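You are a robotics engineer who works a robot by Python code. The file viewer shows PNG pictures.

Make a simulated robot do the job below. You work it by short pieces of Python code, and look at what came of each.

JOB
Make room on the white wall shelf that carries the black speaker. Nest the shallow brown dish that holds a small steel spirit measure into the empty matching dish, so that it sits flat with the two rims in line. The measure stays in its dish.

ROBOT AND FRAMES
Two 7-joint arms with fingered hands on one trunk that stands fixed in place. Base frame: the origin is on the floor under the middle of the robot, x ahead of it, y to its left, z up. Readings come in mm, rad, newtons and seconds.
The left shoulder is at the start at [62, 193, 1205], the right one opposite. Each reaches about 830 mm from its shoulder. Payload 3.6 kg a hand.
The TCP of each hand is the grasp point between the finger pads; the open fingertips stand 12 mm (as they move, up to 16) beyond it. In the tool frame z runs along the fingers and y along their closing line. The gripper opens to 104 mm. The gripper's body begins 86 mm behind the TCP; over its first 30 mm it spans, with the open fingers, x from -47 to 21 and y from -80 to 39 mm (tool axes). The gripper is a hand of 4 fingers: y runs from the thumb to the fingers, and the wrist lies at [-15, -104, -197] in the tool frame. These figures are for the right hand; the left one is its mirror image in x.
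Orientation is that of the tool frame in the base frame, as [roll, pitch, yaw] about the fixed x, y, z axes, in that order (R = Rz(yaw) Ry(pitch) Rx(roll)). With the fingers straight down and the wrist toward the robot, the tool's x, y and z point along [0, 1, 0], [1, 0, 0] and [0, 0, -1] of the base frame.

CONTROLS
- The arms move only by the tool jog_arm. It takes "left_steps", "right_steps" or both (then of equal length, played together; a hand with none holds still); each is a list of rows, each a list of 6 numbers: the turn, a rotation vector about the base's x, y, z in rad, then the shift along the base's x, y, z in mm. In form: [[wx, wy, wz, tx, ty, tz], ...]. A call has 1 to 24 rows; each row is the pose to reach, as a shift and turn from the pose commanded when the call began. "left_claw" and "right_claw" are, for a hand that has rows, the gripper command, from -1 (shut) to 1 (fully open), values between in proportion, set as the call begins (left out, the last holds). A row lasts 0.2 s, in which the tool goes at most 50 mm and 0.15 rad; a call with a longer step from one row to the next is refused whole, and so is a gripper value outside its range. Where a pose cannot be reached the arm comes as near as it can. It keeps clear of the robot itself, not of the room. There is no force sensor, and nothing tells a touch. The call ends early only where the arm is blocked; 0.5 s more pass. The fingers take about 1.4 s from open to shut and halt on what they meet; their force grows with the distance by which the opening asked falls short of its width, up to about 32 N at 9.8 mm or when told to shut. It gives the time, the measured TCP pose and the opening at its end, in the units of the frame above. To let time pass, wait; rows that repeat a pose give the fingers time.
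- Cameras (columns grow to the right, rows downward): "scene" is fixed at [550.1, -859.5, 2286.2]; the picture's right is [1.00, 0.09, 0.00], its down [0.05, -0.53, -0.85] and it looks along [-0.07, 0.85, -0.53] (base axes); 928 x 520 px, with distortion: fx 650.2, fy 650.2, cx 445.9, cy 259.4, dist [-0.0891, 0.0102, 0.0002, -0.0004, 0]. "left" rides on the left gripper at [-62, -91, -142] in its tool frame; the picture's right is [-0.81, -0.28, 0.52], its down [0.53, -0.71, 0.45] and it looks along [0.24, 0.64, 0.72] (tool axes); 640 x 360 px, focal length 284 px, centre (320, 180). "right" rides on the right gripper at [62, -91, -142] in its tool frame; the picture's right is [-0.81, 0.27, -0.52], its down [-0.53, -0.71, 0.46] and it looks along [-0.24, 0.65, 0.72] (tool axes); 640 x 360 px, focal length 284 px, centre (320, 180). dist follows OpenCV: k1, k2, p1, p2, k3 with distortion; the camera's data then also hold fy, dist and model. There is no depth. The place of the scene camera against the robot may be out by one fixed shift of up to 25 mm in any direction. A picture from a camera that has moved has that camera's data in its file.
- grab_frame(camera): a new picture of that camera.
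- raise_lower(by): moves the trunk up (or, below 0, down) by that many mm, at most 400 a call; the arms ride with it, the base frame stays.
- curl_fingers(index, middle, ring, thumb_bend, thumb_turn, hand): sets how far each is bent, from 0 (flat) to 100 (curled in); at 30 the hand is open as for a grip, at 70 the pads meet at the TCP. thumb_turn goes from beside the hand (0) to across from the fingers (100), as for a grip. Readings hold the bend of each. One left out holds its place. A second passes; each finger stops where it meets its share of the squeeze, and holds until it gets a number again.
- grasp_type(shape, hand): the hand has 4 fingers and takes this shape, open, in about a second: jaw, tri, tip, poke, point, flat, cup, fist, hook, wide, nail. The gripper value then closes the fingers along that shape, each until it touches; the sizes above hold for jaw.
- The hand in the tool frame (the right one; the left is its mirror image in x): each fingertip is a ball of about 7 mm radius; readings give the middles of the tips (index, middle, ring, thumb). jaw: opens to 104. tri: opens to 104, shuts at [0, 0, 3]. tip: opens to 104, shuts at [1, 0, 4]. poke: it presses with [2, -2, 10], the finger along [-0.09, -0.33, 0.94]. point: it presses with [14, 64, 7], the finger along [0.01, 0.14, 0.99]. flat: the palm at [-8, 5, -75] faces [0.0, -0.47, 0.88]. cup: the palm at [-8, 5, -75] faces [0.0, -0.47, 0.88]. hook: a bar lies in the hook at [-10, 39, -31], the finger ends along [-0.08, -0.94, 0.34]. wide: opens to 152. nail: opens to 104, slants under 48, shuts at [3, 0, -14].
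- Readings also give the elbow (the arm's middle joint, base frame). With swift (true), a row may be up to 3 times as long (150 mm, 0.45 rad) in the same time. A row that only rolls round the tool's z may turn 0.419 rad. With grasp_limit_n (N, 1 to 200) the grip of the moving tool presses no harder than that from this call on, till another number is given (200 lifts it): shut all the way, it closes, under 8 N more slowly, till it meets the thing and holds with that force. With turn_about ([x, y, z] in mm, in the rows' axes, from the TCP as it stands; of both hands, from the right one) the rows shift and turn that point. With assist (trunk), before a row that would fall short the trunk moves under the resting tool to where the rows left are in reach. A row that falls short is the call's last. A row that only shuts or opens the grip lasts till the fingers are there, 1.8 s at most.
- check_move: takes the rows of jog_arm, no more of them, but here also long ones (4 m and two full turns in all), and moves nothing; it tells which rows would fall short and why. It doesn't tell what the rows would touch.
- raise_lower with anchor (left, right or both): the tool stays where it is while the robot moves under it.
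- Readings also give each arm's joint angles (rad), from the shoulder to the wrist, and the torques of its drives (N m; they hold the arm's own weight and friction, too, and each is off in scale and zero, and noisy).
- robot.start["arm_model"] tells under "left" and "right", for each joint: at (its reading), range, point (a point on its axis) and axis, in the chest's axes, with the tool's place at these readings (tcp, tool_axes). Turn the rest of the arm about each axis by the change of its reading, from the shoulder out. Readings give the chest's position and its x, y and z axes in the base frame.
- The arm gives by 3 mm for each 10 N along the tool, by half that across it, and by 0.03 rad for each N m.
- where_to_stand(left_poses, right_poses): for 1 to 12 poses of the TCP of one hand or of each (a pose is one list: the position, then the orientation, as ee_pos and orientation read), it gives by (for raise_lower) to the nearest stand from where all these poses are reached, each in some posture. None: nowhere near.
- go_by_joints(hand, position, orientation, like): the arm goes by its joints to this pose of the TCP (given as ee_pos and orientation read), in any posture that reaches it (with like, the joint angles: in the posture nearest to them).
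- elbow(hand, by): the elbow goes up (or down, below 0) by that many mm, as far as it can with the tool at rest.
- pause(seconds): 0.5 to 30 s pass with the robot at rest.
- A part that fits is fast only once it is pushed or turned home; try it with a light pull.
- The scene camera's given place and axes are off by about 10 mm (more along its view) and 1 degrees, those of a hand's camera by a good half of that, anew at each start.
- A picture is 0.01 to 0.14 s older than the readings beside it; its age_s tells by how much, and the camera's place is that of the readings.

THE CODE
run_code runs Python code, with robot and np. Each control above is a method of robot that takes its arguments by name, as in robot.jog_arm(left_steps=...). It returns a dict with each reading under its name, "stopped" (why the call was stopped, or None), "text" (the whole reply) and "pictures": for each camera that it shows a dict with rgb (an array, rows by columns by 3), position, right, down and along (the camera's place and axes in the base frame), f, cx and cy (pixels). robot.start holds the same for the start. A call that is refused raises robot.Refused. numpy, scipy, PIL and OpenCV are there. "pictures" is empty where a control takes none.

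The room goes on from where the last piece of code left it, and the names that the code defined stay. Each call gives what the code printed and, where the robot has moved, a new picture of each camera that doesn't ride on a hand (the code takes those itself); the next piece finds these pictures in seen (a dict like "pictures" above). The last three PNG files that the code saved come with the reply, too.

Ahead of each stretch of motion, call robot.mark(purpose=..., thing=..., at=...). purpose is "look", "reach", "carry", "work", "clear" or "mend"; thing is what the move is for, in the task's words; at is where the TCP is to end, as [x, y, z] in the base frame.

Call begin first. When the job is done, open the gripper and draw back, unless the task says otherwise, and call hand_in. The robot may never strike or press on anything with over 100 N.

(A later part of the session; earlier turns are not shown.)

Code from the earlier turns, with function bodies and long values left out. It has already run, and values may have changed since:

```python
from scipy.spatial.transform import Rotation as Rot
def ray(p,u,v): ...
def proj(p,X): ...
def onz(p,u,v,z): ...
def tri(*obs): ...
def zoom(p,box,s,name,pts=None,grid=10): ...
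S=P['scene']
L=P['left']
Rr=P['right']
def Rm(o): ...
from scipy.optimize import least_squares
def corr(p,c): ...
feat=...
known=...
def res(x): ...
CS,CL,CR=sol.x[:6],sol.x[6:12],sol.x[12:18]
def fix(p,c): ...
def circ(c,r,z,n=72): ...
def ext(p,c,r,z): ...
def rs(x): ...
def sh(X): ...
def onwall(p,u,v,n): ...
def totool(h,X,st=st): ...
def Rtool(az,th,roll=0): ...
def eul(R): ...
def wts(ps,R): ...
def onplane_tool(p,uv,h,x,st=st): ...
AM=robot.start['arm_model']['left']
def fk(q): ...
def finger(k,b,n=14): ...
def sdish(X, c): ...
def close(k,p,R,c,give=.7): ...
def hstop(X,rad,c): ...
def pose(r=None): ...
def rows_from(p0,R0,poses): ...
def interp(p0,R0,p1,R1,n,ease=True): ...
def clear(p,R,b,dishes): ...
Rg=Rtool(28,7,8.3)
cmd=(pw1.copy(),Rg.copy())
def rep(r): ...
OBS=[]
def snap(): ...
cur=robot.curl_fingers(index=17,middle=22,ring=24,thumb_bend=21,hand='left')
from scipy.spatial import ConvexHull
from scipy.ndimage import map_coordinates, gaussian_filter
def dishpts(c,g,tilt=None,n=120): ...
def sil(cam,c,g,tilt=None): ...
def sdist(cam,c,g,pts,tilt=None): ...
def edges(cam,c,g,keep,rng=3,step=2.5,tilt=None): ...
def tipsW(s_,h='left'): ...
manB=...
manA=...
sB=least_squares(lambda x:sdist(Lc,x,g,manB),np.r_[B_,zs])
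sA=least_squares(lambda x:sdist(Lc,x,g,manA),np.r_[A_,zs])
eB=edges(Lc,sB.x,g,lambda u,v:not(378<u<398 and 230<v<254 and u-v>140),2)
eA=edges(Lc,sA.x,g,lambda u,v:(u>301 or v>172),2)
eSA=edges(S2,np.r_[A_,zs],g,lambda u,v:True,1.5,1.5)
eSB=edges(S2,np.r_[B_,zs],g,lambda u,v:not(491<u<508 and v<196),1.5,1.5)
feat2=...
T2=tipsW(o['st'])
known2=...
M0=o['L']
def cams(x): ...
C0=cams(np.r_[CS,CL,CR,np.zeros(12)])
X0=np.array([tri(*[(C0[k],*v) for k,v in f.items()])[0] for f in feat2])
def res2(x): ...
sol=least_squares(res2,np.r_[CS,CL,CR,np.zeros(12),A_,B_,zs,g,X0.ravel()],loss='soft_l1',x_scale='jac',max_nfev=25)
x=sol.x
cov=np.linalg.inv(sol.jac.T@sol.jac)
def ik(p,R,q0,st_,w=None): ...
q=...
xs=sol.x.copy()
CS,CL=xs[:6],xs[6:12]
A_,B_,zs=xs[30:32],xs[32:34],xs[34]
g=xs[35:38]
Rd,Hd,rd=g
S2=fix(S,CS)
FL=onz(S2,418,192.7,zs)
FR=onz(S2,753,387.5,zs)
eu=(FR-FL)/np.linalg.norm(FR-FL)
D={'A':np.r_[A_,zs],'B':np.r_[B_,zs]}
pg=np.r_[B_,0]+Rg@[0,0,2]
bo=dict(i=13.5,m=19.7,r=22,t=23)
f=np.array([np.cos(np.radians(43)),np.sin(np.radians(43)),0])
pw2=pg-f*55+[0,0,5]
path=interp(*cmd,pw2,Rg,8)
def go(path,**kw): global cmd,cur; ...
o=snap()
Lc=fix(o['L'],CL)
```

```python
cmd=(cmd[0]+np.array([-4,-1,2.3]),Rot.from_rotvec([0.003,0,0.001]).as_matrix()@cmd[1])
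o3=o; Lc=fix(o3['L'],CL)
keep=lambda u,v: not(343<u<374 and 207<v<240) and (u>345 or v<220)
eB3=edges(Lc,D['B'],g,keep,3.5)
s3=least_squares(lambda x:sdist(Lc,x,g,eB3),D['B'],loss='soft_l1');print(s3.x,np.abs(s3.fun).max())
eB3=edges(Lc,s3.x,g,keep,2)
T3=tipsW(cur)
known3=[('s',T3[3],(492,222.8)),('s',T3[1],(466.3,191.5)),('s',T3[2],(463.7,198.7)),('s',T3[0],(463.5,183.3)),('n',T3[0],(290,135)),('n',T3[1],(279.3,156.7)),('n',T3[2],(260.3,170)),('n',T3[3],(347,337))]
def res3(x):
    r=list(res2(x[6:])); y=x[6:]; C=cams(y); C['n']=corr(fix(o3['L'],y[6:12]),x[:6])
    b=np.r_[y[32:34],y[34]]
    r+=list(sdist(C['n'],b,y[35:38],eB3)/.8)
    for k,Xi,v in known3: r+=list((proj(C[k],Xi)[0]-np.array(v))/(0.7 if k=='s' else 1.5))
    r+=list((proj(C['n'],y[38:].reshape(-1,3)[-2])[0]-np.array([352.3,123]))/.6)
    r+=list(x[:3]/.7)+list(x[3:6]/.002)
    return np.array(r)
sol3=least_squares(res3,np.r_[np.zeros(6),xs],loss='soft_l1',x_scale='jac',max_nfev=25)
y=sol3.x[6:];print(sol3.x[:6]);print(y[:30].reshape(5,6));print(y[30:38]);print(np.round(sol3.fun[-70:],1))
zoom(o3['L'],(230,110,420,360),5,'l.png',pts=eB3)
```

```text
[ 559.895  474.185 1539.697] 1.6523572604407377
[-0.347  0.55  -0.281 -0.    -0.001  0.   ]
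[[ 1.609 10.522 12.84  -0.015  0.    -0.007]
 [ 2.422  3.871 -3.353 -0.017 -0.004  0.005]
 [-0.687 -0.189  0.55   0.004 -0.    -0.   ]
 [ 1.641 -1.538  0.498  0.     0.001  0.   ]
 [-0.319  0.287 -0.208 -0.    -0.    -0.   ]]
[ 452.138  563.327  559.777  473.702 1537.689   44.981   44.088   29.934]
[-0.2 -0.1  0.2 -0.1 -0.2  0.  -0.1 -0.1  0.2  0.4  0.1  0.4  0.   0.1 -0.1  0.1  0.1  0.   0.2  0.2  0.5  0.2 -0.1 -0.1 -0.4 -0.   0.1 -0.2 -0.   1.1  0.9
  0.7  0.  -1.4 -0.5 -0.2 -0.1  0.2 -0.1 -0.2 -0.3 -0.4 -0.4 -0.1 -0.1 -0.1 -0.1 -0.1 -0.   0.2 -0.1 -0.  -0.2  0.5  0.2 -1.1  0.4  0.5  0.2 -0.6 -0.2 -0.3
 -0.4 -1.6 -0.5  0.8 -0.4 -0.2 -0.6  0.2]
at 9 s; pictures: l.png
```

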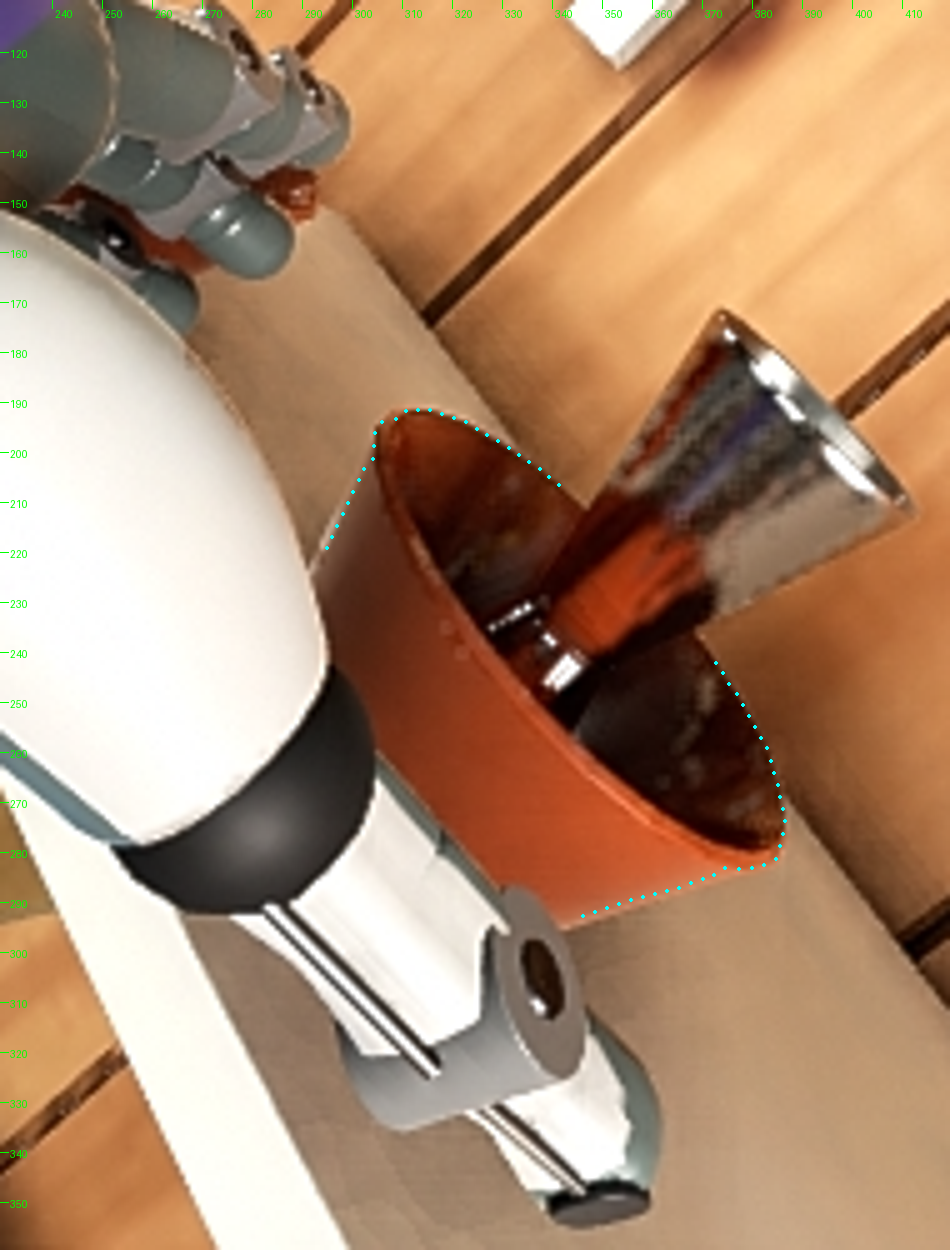

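```python
CS,CL=y[:6],y[6:12]; A_,B_,zs=y[30:32],y[32:34],1538.0; g=y[35:38]; Rd,Hd,rd=g; S2=fix(S,CS)
D={'A':np.r_[A_,zs],'B':np.r_[B_,zs]}
Rg=Rtool(28,7,8.0)
pg=np.r_[B_,0]+Rg@[0,0,2.5]; pg[2]=zs+41.7
oo={k:close(k,pg,Rg,D['B']) for k in 'tmr'}
print(' | '.join('%s b%.1f az%.0f dep%.1f/%.1f z%.0f h%.1f'%(k,v[0],v[1],v[2],v[3],v[4][2],hstop(v[5],v[6],D['B'])) for k,v in oo.items()))
path=interp(*cmd,pg,Rg,6)
print([clear(p,R,bo,D) for p,R in path])
go(path)
o=snap();Lc=fix(o['L'],CL)
zoom(o['L'],(200,100,440,360),4,'l.png',grid=10,pts=np.vstack([sil(Lc,D['B'],g)[0],proj(Lc,tipsW(cur))]))
zoom(o['S'],(410,150,550,260),9,'a.png',grid=5,pts=proj(S2,tipsW(cur)))
```

```text
t b34.2 az-86 dep2.3/4.8 z-24 h11.0 | m b39.0 az110 dep4.8/6.8 z6 h11.0 | r b46.1 az114 dep23.0/25.0 z4 h31.0
[{'A': 15.1, 'B': 26.8, 'shelf': 23.5}, {'A': 11.0, 'B': 22.7, 'shelf': 22.0}, {'A': 8.3, 'B': 19.6, 'shelf': 20.1}, {'A': 7.7, 'B': 18.6, 'shelf': 18.2}, {'A': 7.5, 'B': 13.5, 'shelf': 16.6}, {'A': 7.3, 'B': 8.6, 'shelf': 15.5}]
stopped None t 11.0 pos [ 561.4  475.5 1579.8] err [-0.548  0.596  0.1  ] [-0.004  0.001  0.005]
left_bend [16.0, 22.0, 24.0, 20.0, 98.0]
left_fingertips [[-7.8, 76.9, -7.1], [11.5, 71.7, 2.2], [29.1, 69.2, -2.0], [1.1, -67.2, -1.4]]
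left_joint angles [2.519, 0.752, -2.049, 1.278, 0.522, -1.606, 2.674]
left_joint torques [14.32, -5.01, 4.76, -2.53, -1.02, 0.52, -0.06]
chest position [-14.0, -0.4, 1313.8]
at 11 s; pictures: scene, l.png, a.png
```

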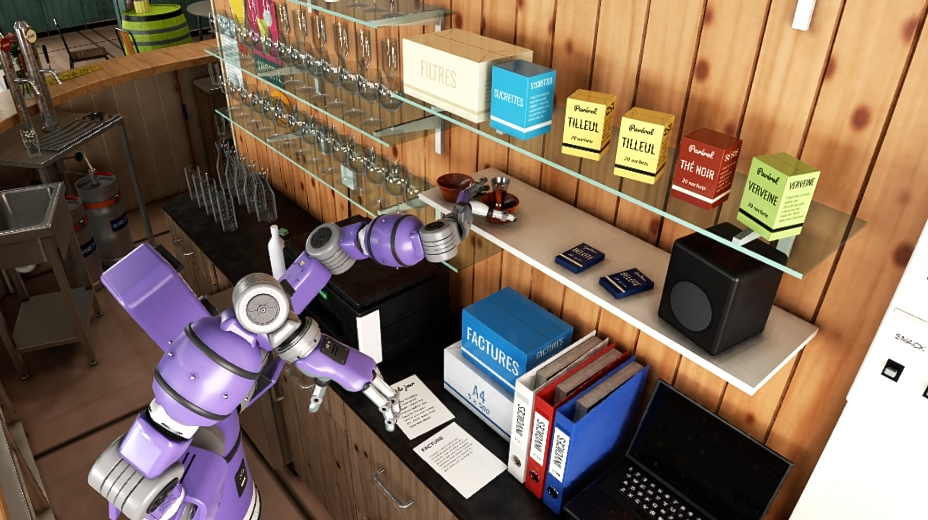

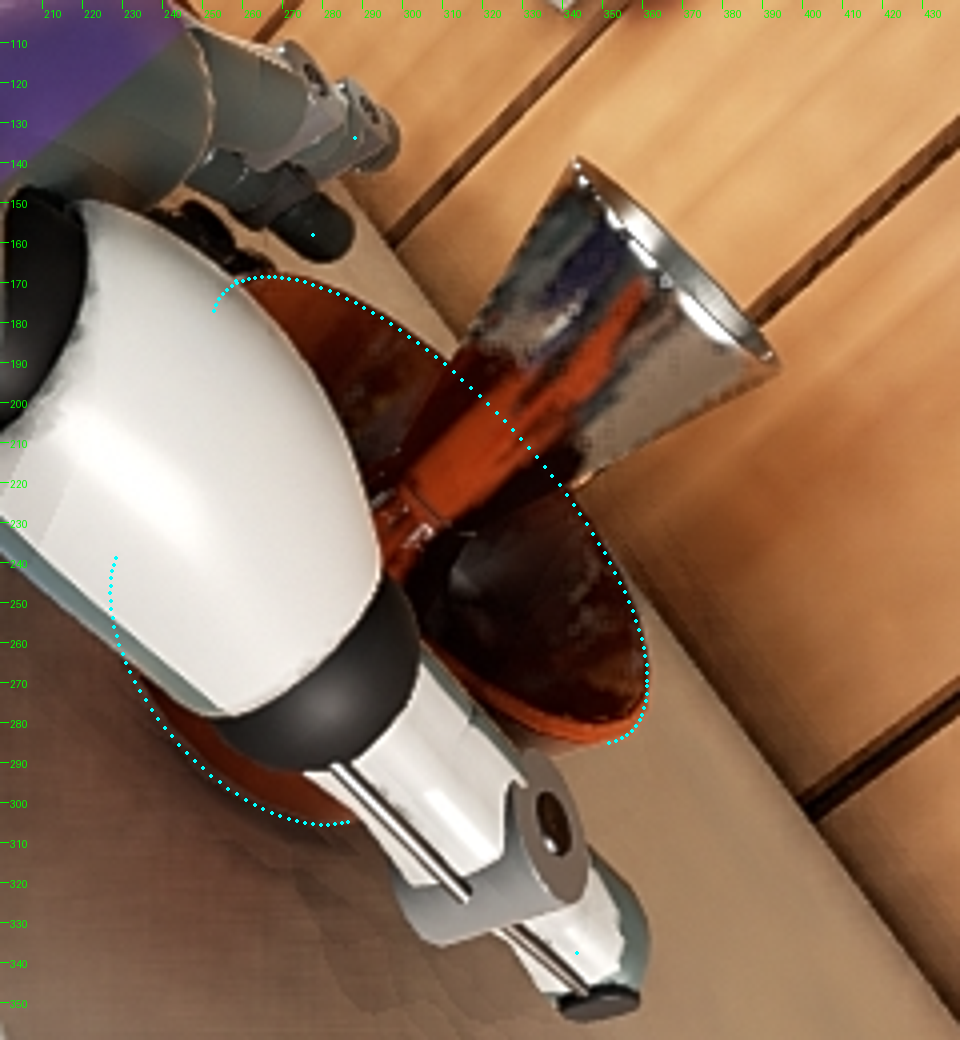

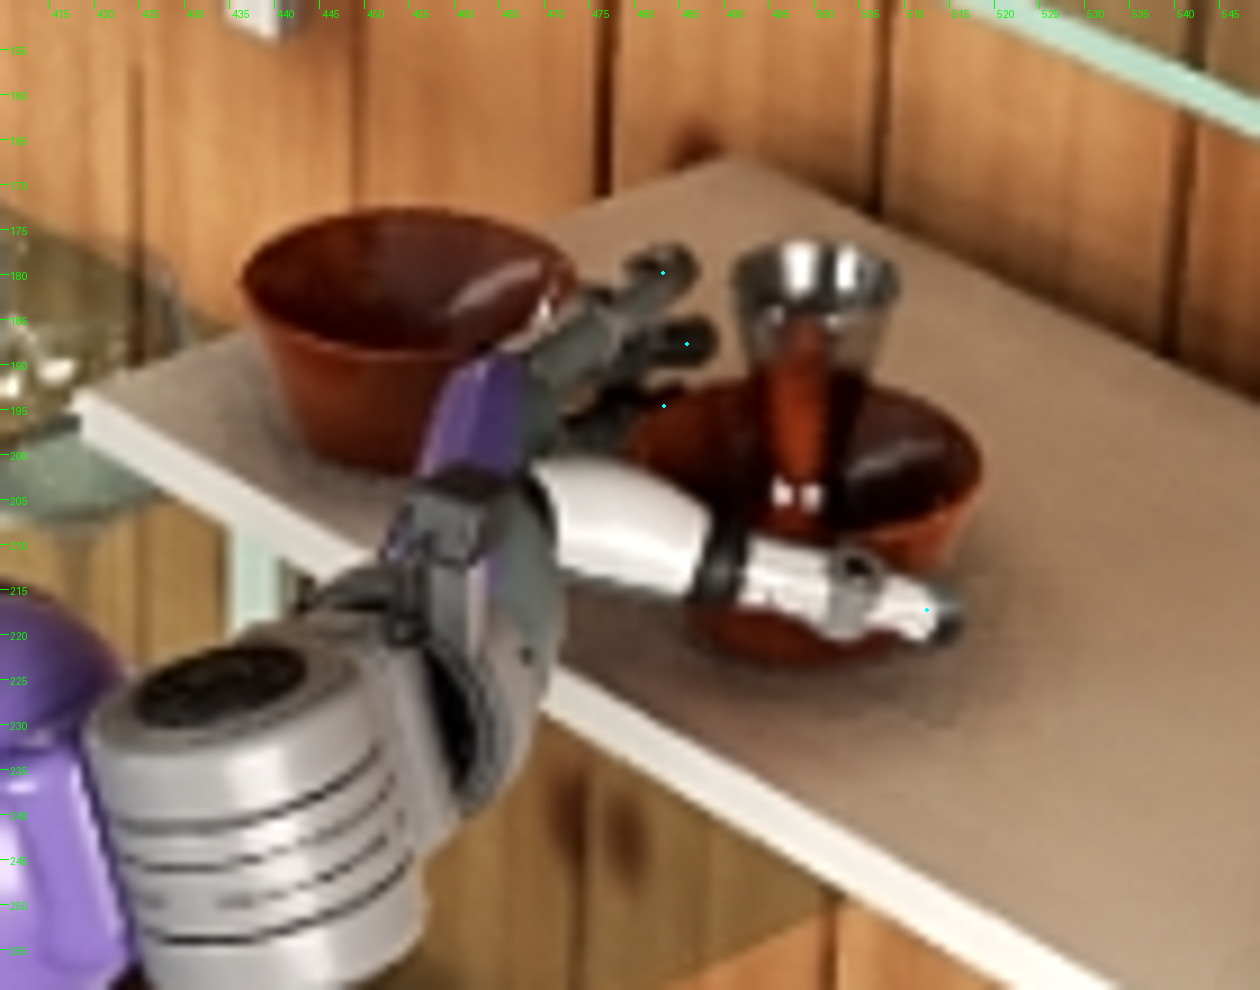

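```python
cur=robot.curl_fingers(middle=45,ring=49,thumb_bend=40,hand='left')
rep(cur)
def fitB(o,c0,keep,tilt=False,rng=3):
    Lc=fix(o['L'],CL); e=edges(Lc,c0,g,keep,rng)
    s=least_squares(lambda x:sdist(Lc,x[:3],g,e,x[3:] if tilt else None),np.r_[c0,0,0] if tilt else c0,loss='soft_l1',f_scale=.3); return s.x,e,np.abs(s.fun).mean()
o=snap();Lc=fix(o['L'],CL)
zoom(o['L'],(200,100,440,360),4,'l.png',grid=10,pts=np.vstack([sil(Lc,D['B'],g)[0],proj(Lc,tipsW(cur))]))
zoom(o['S'],(410,150,550,260),9,'a.png',grid=5,pts=np.vstack([proj(S2,tipsW(cur)),sil(S2,D['B'],g)[0][::3]]))
T=tipsW(cur);print(np.c_[np.hypot(*(T[:,:2]-B_).T),T[:,2]-zs-Hd])
```

```text
stopped None t 12.3
left_ee_pos [563.3, 475.5, 1580.2]
left_orientation [2.301, 1.385, 2.803]
left_gripper_width 115.2
left_shape fingers
left_bend [16.0, 41.0, 43.0, 38.0, 97.0]
left_fingertips [[-7.8, 76.9, -7.1], [11.3, 43.7, 6.5], [27.7, 41.6, 2.0], [-0.8, -53.4, 1.8]]
left_joint angles [2.519, 0.752, -2.049, 1.276, 0.522, -1.604, 2.674]
left_joint torques [14.57, -5.02, 4.87, -2.2, -0.96, 0.45, -0.03]
left_elbow [180.5, 387.1, 1483.2]
chest position [-13.9, -0.3, 1313.8]
chest axes [[0.9919, 0.0, -0.1268], [0.0, 1.0, 0.0], [0.1268, 0.0, 0.9919]]
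[[ 74.927  17.236]
 [ 45.748  -7.78 ]
 [ 45.006 -23.633]
 [ 53.375  -8.673]]
at 12 s; pictures: scene, l.png, a.png
```

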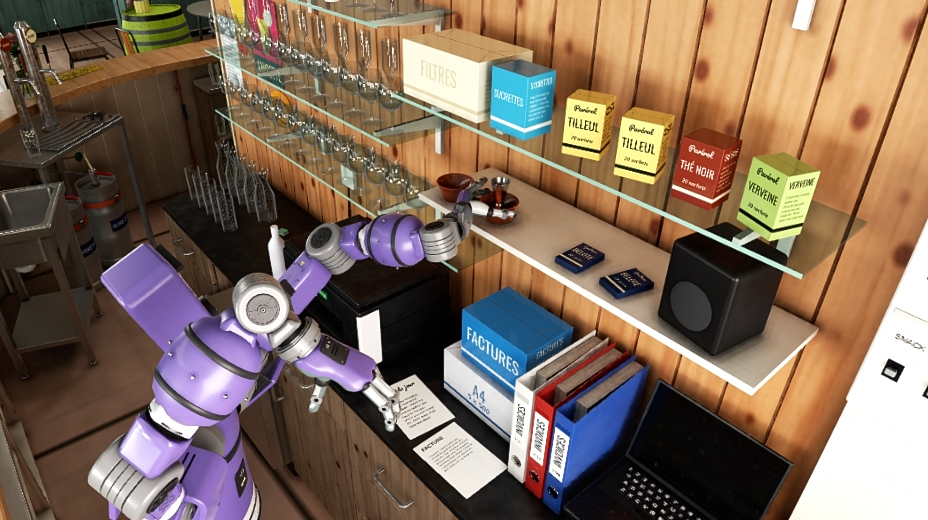

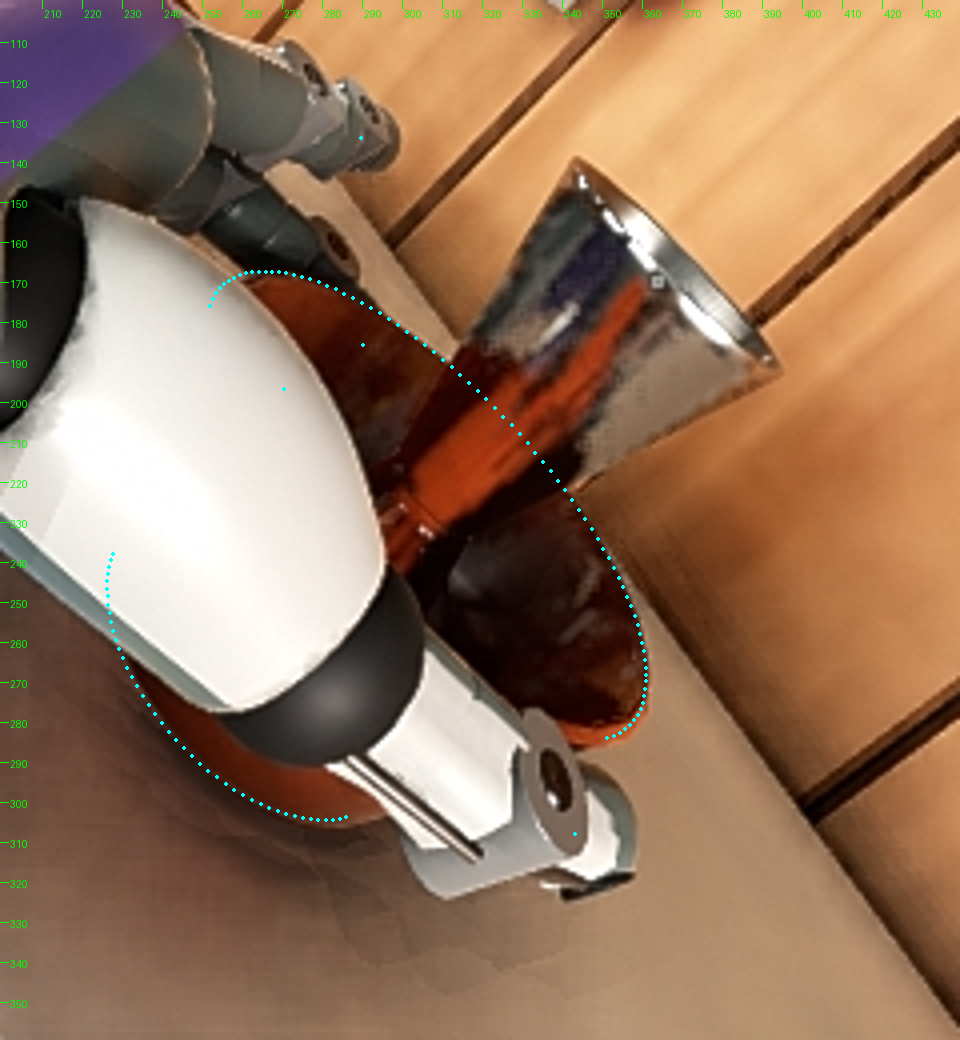

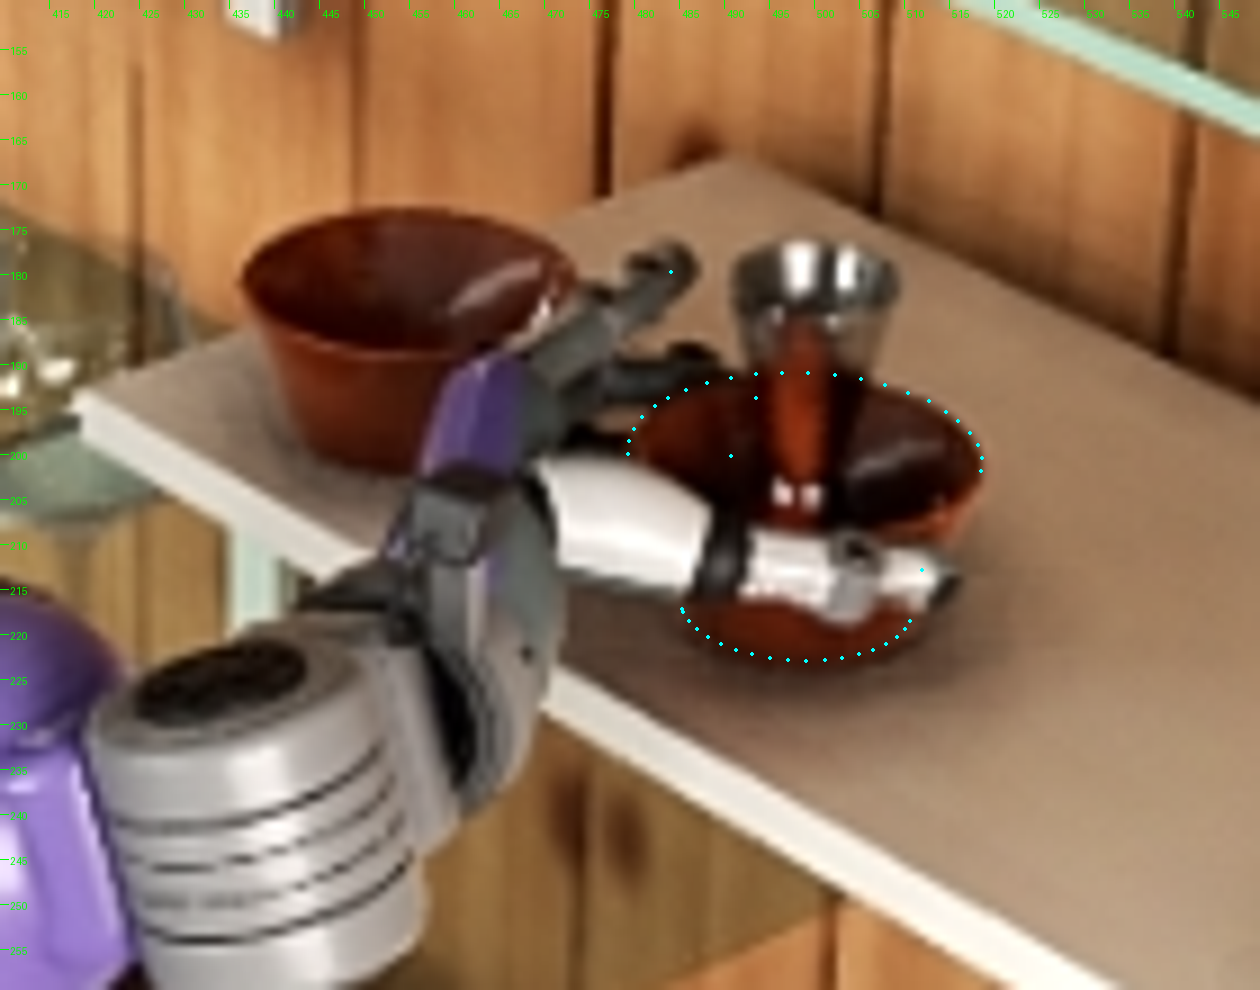

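```python
oG=o
robot.mark(purpose="carry",thing="the brown dish with the steel spirit measure, into the empty matching dish",at=(pg+np.r_[A_-B_,10]).round().tolist())
go(interp(*cmd,pg+[0,0,8],Rg,3))
o=snap();Lc=fix(o['L'],CL)
keepG=lambda u,v:(292<u<311 and v<195) or (u>346 and 226<v<283) or (u<286 and v>280 and u>241)
xG,eG,mG=fitB(oG,D['B'],keepG,True);print(xG,mG)
x1,e1,m1=fitB(o,D['B']+[0,0,8],keepG,True);print(x1,m1)
zoom(o['L'],(200,100,440,360),4,'l.png',grid=10,pts=eG)
zoom(o['S'],(410,150,550,260),9,'a.png',grid=5,pts=sil(S2,D['B']+[0,0,8],g)[0][::3])
```

```text
stopped None t 13.2 pos [ 561.4  476.8 1588.3] err [-0.548  1.896  0.6  ] [-0.003  0.002  0.002]
left_bend [16.0, 42.0, 48.0, 40.0, 97.0]
left_fingertips [[-7.8, 76.9, -7.1], [12.2, 43.2, 3.9], [27.9, 36.0, 1.1], [-1.4, -48.7, 3.8]]
left_joint angles [2.522, 0.742, -2.04, 1.253, 0.525, -1.599, 2.655]
left_joint torques [15.34, -5.05, 5.23, -2.59, -1.27, 0.62, -0.04]
chest position [-13.9, -0.3, 1313.8]
[ 558.914  473.37  1539.27    -0.025    0.005] 0.28457459695843185
[ 560.423  475.565 1544.953   -0.005   -0.004] 0.20495465002626334
at 13 s; pictures: scene, l.png, a.png
```

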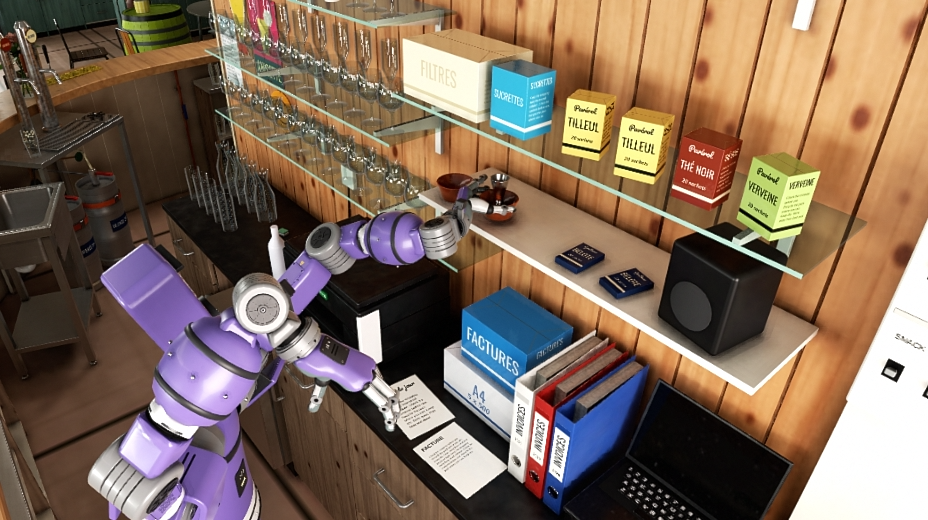

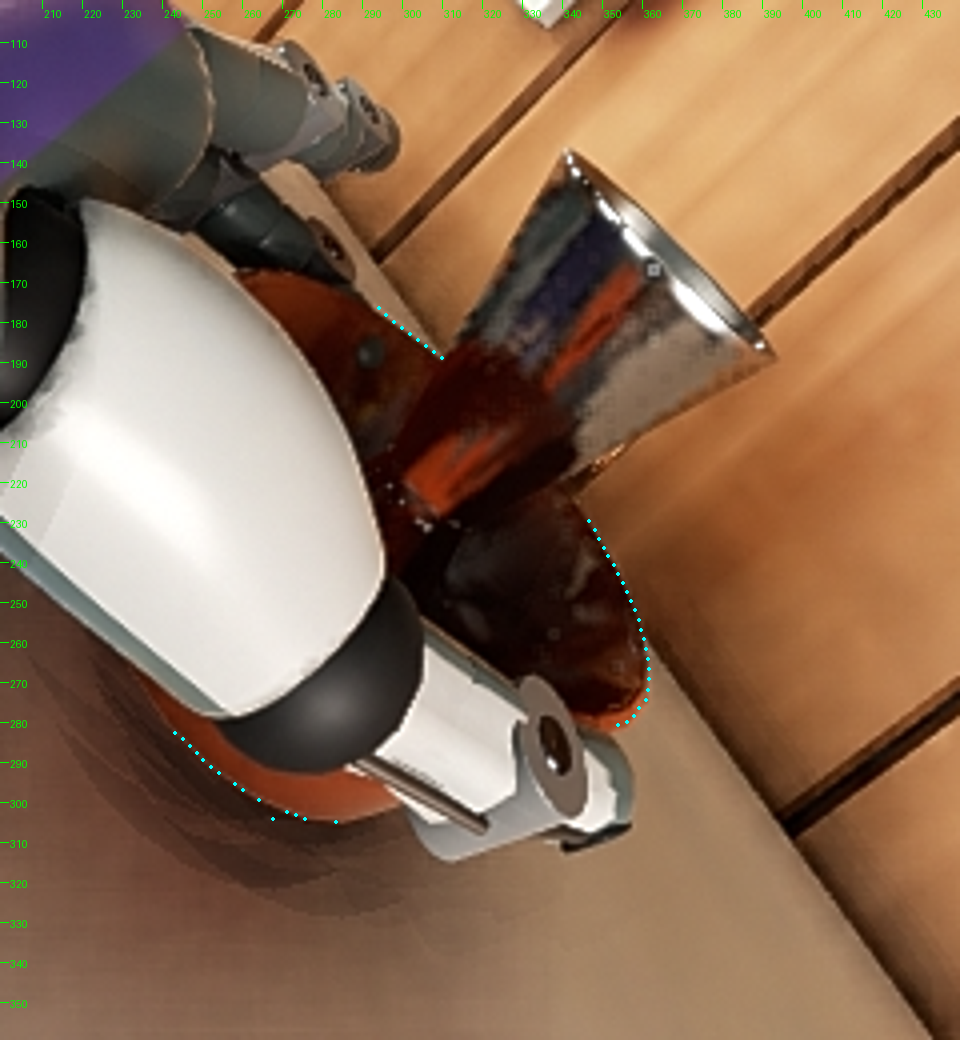

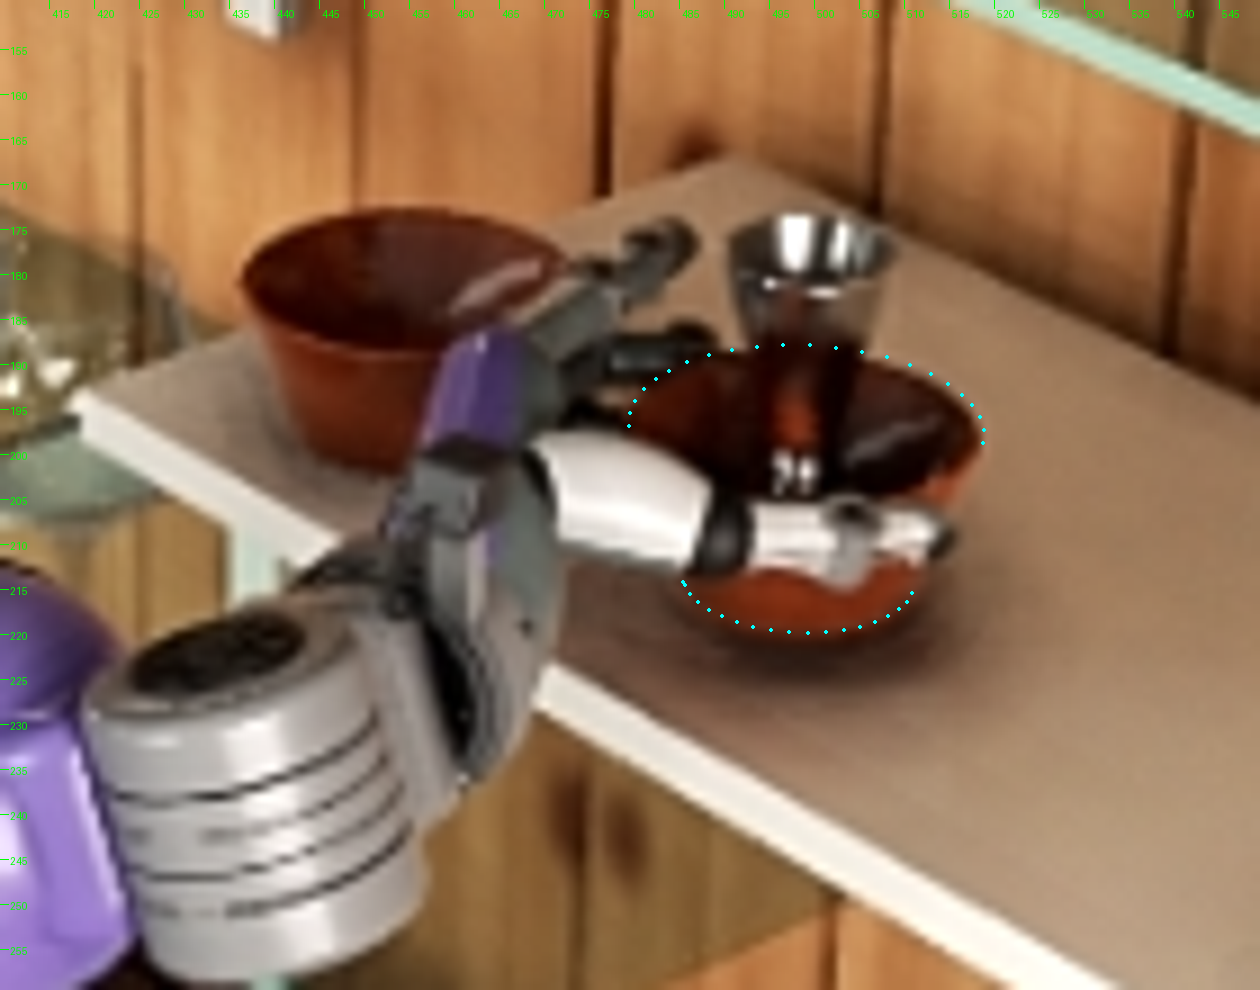

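```python
p,R=pose(); c=x1[:3]
T=tipsW(cur);print(np.c_[np.hypot(*(T[:,:2]-c[:2]).T),T[:,2]-c[2]-Hd,np.degrees(np.arctan2(*(T[:,:2]-c[:2]).T[::-1]))])
print('dish base in tool',R.T@(c-p),'world off',c-p)
pp,RR=pose(OBS[-3]['st']); xx,ee,mm=fitB(OBS[-3],D['B'],keepG,True);print('before grip',xx,mm,xx[:3]-pp)
for k in range(3):
    oo_=dict(L=robot.grab_frame(camera='left')['pictures']['left']); print(fitB(oo_,D['B']+[0,0,8],keepG,True)[0])
pl=pg+[0,0,56]; pA=pg+np.r_[A_-B_,56]
print(robot.check_move(left_steps=rows_from(*cmd,[(pl,Rg),((pl+pA)/2,Rg),(pA,Rg),(pA-[0,0,48],Rg),(pA-[0,0,44]-f*130,Rg)]))['text'])
zoom(o['L'],(240,140,380,320),6,'l.png',grid=10,pts=proj(Lc,T))
```

```text
[[ 75.764  18.341 121.595]
 [ 45.306  -7.296 113.3  ]
 [ 40.113 -23.365 119.459]
 [ 48.04   -6.509 -55.463]]
dish base in tool [42.696 -6.563  3.927] world off [ -0.977  -1.235 -43.347]
before grip [ 559.581  474.788 1538.452    0.004   -0.006] 0.19784157406341488 [ -1.819  -0.712 -41.348]
[ 560.41   475.551 1544.949   -0.004   -0.004]
[ 560.41   475.556 1544.963   -0.005   -0.004]
[ 560.425  475.569 1544.966   -0.005   -0.003]
every row is in reach
left fingertips at the last pose, as now bent (base frame): [[318.0, 540.0, 1611.0], [340.0, 517.0, 1585.0], [338.0, 511.0, 1569.0], [385.0, 435.0, 1587.0]]
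at 13 s; pictures: scene, l.png
```

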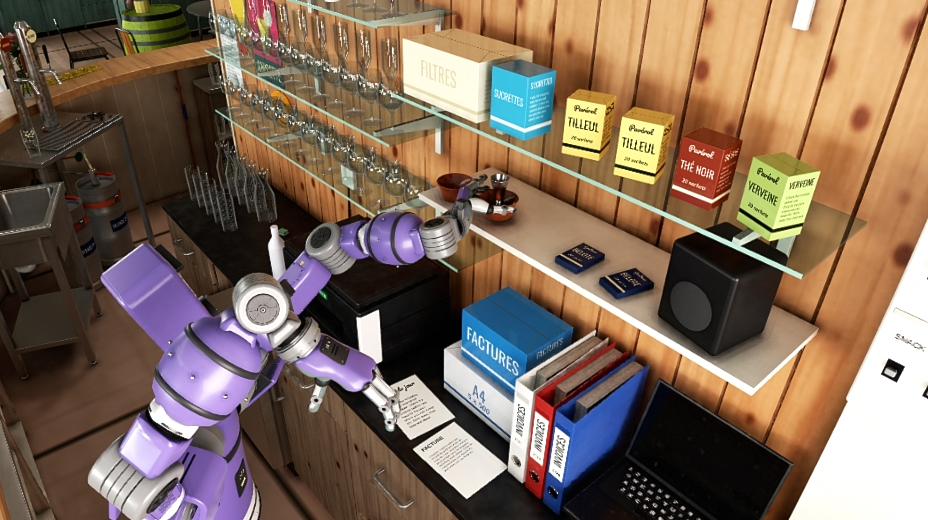

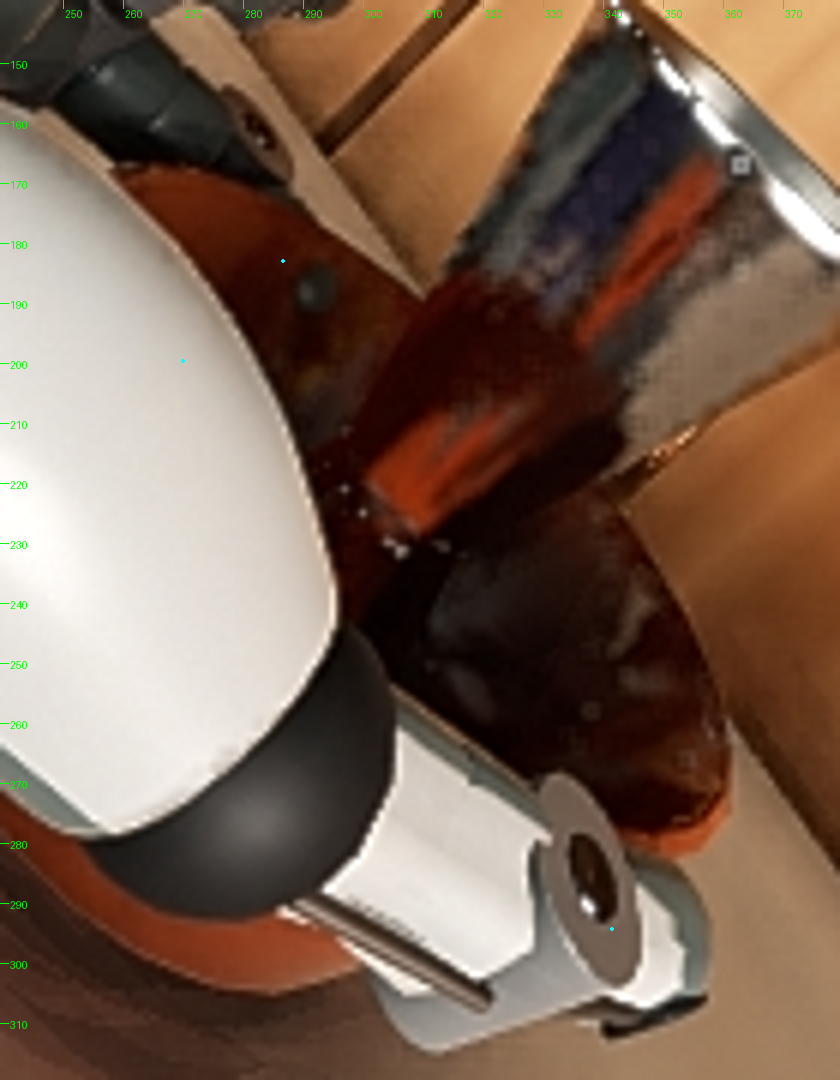

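```python
off=np.array([-1.2,-0.6,-43.0])
pA=np.r_[A_,zs+Hd+9]-off
pst=cmd[0].copy(); N=17
def ss(t): t=np.clip(t,0,1); return t*t*(3-2*t)
path=[]
for i in range(1,N+1):
    t=i/N; a=ss(t/0.48); b=ss((t-0.25)/0.75)
    p=pst+np.r_[(pA-pst)[:2]*b,(pA[2]+3-pst[2])*a-3*ss((t-.7)/.3)]
    path.append((p,Rg))
bc=dict(i=13.5,m=42,r=47,t=37)
for p,R in path:
    c=p+off; print(np.round(p-pst),clear(p,R,bc,{'A':D['A']}),round(sdish(dishpts(c,g),D['A'])[0].min(),1))
go(path)
o=snap();Lc=fix(o['L'],CL)
x2,e2,m2=fitB(o,cmd[0]+off,keepG,True);print(x2,m2,x2[:3]-pose()[0])
zoom(o['L'],(140,100,440,360),4,'l.png',grid=10,pts=np.vstack([e2,sil(Lc,D['A'],g)[0]]))
zoom(o['S'],(390,120,530,230),9,'a.png',grid=5,pts=np.vstack([sil(S2,x2[:3],g)[0][::3],sil(S2,D['A'],g)[0][::3]]))
```

```text
[0. 0. 2.] {'A': 24.1, 'shelf': 21.9} 51.1
[0. 0. 7.] {'A': 26.0, 'shelf': 27.3} 52.2
[ 0.  0. 15.] {'A': 29.8, 'shelf': 35.0} 54.7
[ 0.  0. 24.] {'A': 32.0, 'shelf': 43.9} 58.7
[-1.  1. 33.] {'A': 34.0, 'shelf': 52.8} 62.6
[-6.  5. 41.] {'A': 33.7, 'shelf': 60.7} 58.4
[-13.  11.  47.] {'A': 31.9, 'shelf': 66.6} 49.6
[-23.  19.  49.] {'A': 28.9, 'shelf': 69.2} 38.1
[-34.  28.  49.] {'A': 26.3, 'shelf': 69.3} 24.7
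[-46.  38.  49.] {'A': 25.2, 'shelf': 69.3} 13.2
[-59.  48.  49.] {'A': 25.2, 'shelf': 69.3} 12.0
[-72.  59.  49.] {'A': 25.2, 'shelf': 69.3} 12.0
[-83.  68.  49.] {'A': 24.8, 'shelf': 68.9} 11.6
[-93.  77.  48.] {'A': 24.1, 'shelf': 68.2} 10.9
[-101.   83.   47.] {'A': 23.2, 'shelf': 67.3} 10.0
[-107.   87.   47.] {'A': 22.5, 'shelf': 66.6} 9.3
[-109.   89.   46.] {'A': 22.2, 'shelf': 66.3} 9.0
stopped None t 17.1 pos [ 453.7  566.2 1634.1] err [0.362 2.273 0.012] [-0.001  0.001 -0.   ]
left_bend [16.0, 44.0, 49.0, 40.0, 98.0]
left_fingertips [[-7.8, 76.9, -7.1], [11.0, 40.6, 4.4], [28.4, 34.8, 1.3], [-0.1, -48.3, 3.1]]
left_joint angles [2.658, 1.059, -1.868, 1.431, 0.419, -1.585, 2.347]
left_joint torques [11.68, -9.66, 5.02, -1.02, -1.02, 0.88, 0.03]
chest position [-18.4, -0.2, 1315.5]
[ 452.221  563.371 1591.446    0.043   -0.006] 0.5292178194815398 [ -1.479  -2.829 -42.654]
at 17 s; pictures: scene, l.png, a.png
```

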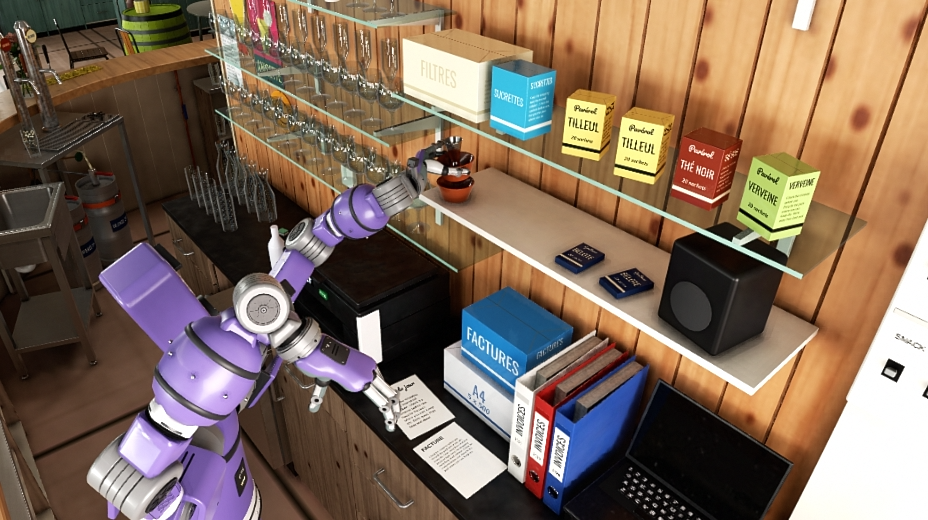

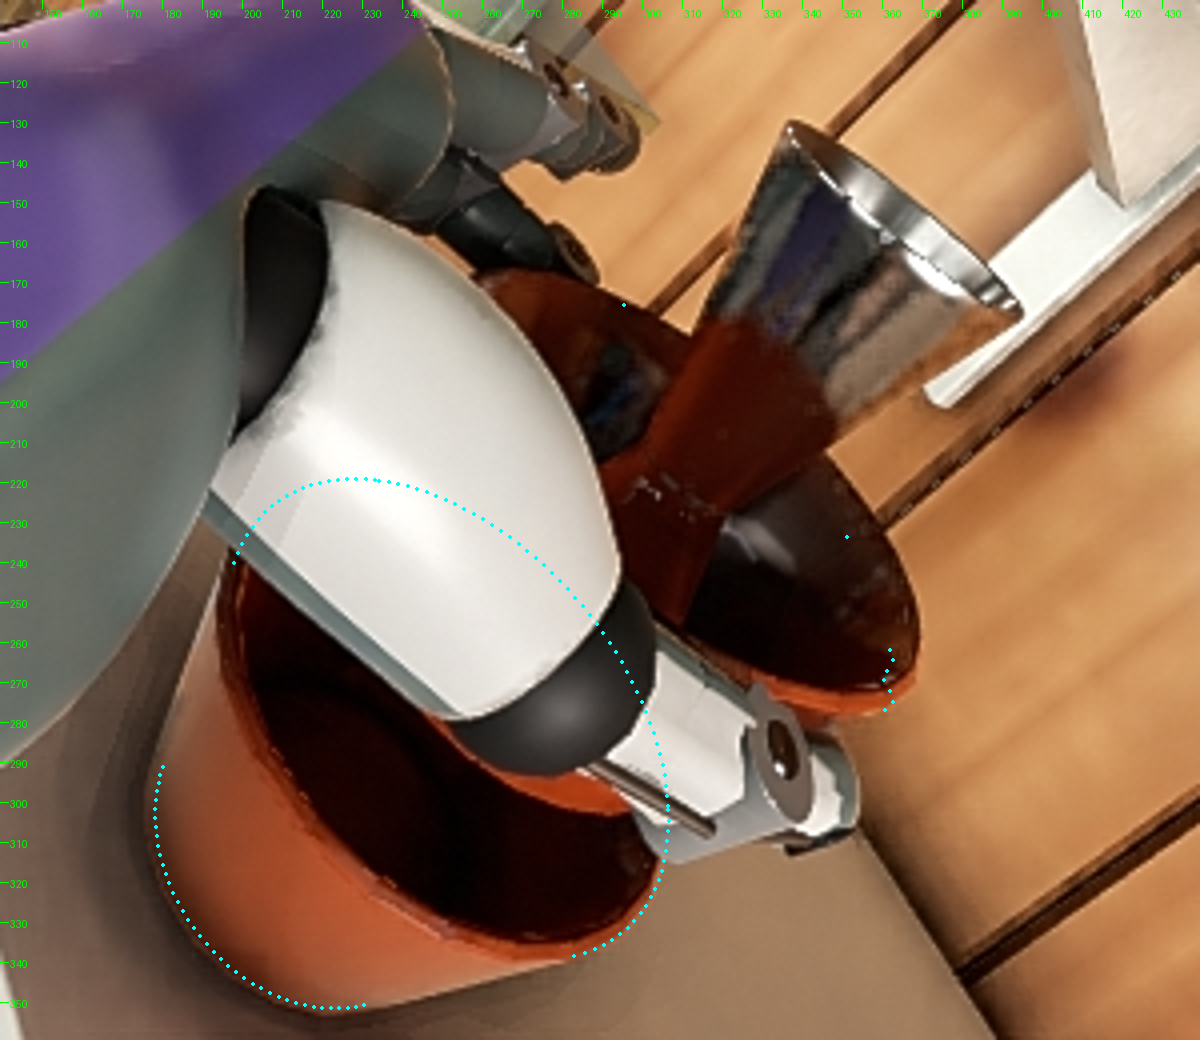

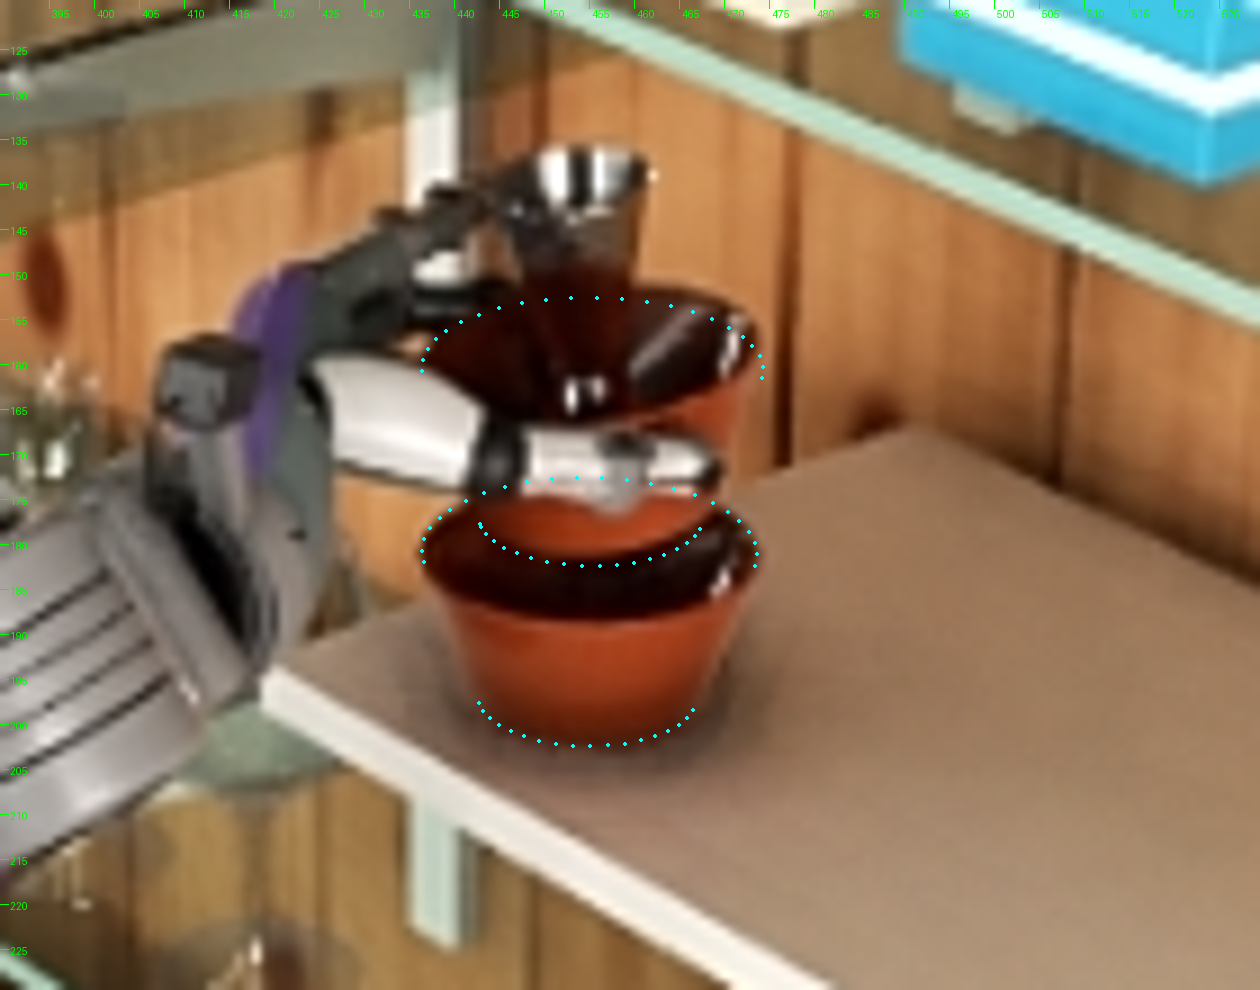

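```python
man=np.array([(259.5,167.5),(269.5,166.5),(289.5,170.3),(302,176.5),(312,182.8),(347,211.5),(359.5,228.3),(368.3,248.3),(369.7,260.7),(367.5,272),(270.7,294),(282,300.3),(294.5,303.3)])
s=least_squares(lambda x:sdist(Lc,x[:3],g,man,x[3:]),np.r_[cmd[0]+off,0,0]);print(s.x,s.fun)
keepH=lambda u,v:(292<u<311 and v<195) or (u>348 and 212<v<274) or (270<u<295 and v>293)
e=edges(Lc,s.x[:3],g,keepH,2,2,tilt=s.x[3:])
Sc=fix(o['S'],CS)
eS=edges(Sc,s.x[:3],g,lambda u,v:(u>461 and v<168),1.5,1.2,tilt=s.x[3:])
s=least_squares(lambda x:np.r_[sdist(Lc,x[:3],g,np.vstack([e,man[:2]]),x[3:])],s.x,loss='soft_l1',f_scale=.3);print(s.x,np.abs(s.fun).mean(),np.degrees(s.x[3:]))
xH=s.x
keepA=lambda u,v:(u<196 and v>245) or v>328 or (u<200 and v>300)
xA,eA4,mA=fitB(o,D['A'],keepA,False,4);xA,eA4,mA=fitB(o,xA,keepA,False,2);print('A',xA,mA)
xA2,_,mA=fitB(o,xA,keepA,True,2);print('A tilt',xA2,mA)
def rimpts(x,n=60): return (circ((0,0),Rd,0,n))@Rot.from_rotvec([x[3],x[4],0]).as_matrix().T+x[:3]+[0,0,Hd]
zoom(o['L'],(160,110,410,360),5,'l.png',grid=10,pts=np.vstack([proj(Lc,rimpts(xH)),sil(Lc,xH[:3],g,xH[3:])[0][::2],eA4]))
zoom(o['S'],(410,125,500,215),12,'a.png',grid=5,pts=np.vstack([proj(Sc,rimpts(xH,30)),sil(Sc,xH[:3],g,xH[3:])[0][::3]]))
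T=tipsW(cur); Rt=Rot.from_rotvec([xH[3],xH[4],0]).as_matrix(); Tl=(T-xH[:3]-[0,0,Hd])@Rt
print(np.c_[np.hypot(Tl[:,0],Tl[:,1]),Tl[:,2],np.degrees(np.arctan2(Tl[:,1],Tl[:,0]))])
```

```text
[ 450.363  562.586 1596.002    0.02    -0.108] [ 0.629 -0.204  0.226 -0.093 -0.337  0.895  0.493 -0.618 -1.307  0.207 -1.815  0.083  2.25 ]
[ 450.55   563.75  1595.114    0.015   -0.11 ] 0.18989529058518836 [ 0.868 -6.324]
A [ 451.639  563.997 1536.878] 0.4651845191404824
A tilt [ 451.179  562.683 1538.784   -0.005    0.011] 0.3714490086034519
[[ 75.048  17.134 118.378]
 [ 43.278  -9.847 110.198]
 [ 40.159 -26.851 119.645]
 [ 46.935 -14.546 -55.133]]
at 17 s; pictures: l.png, a.png
```

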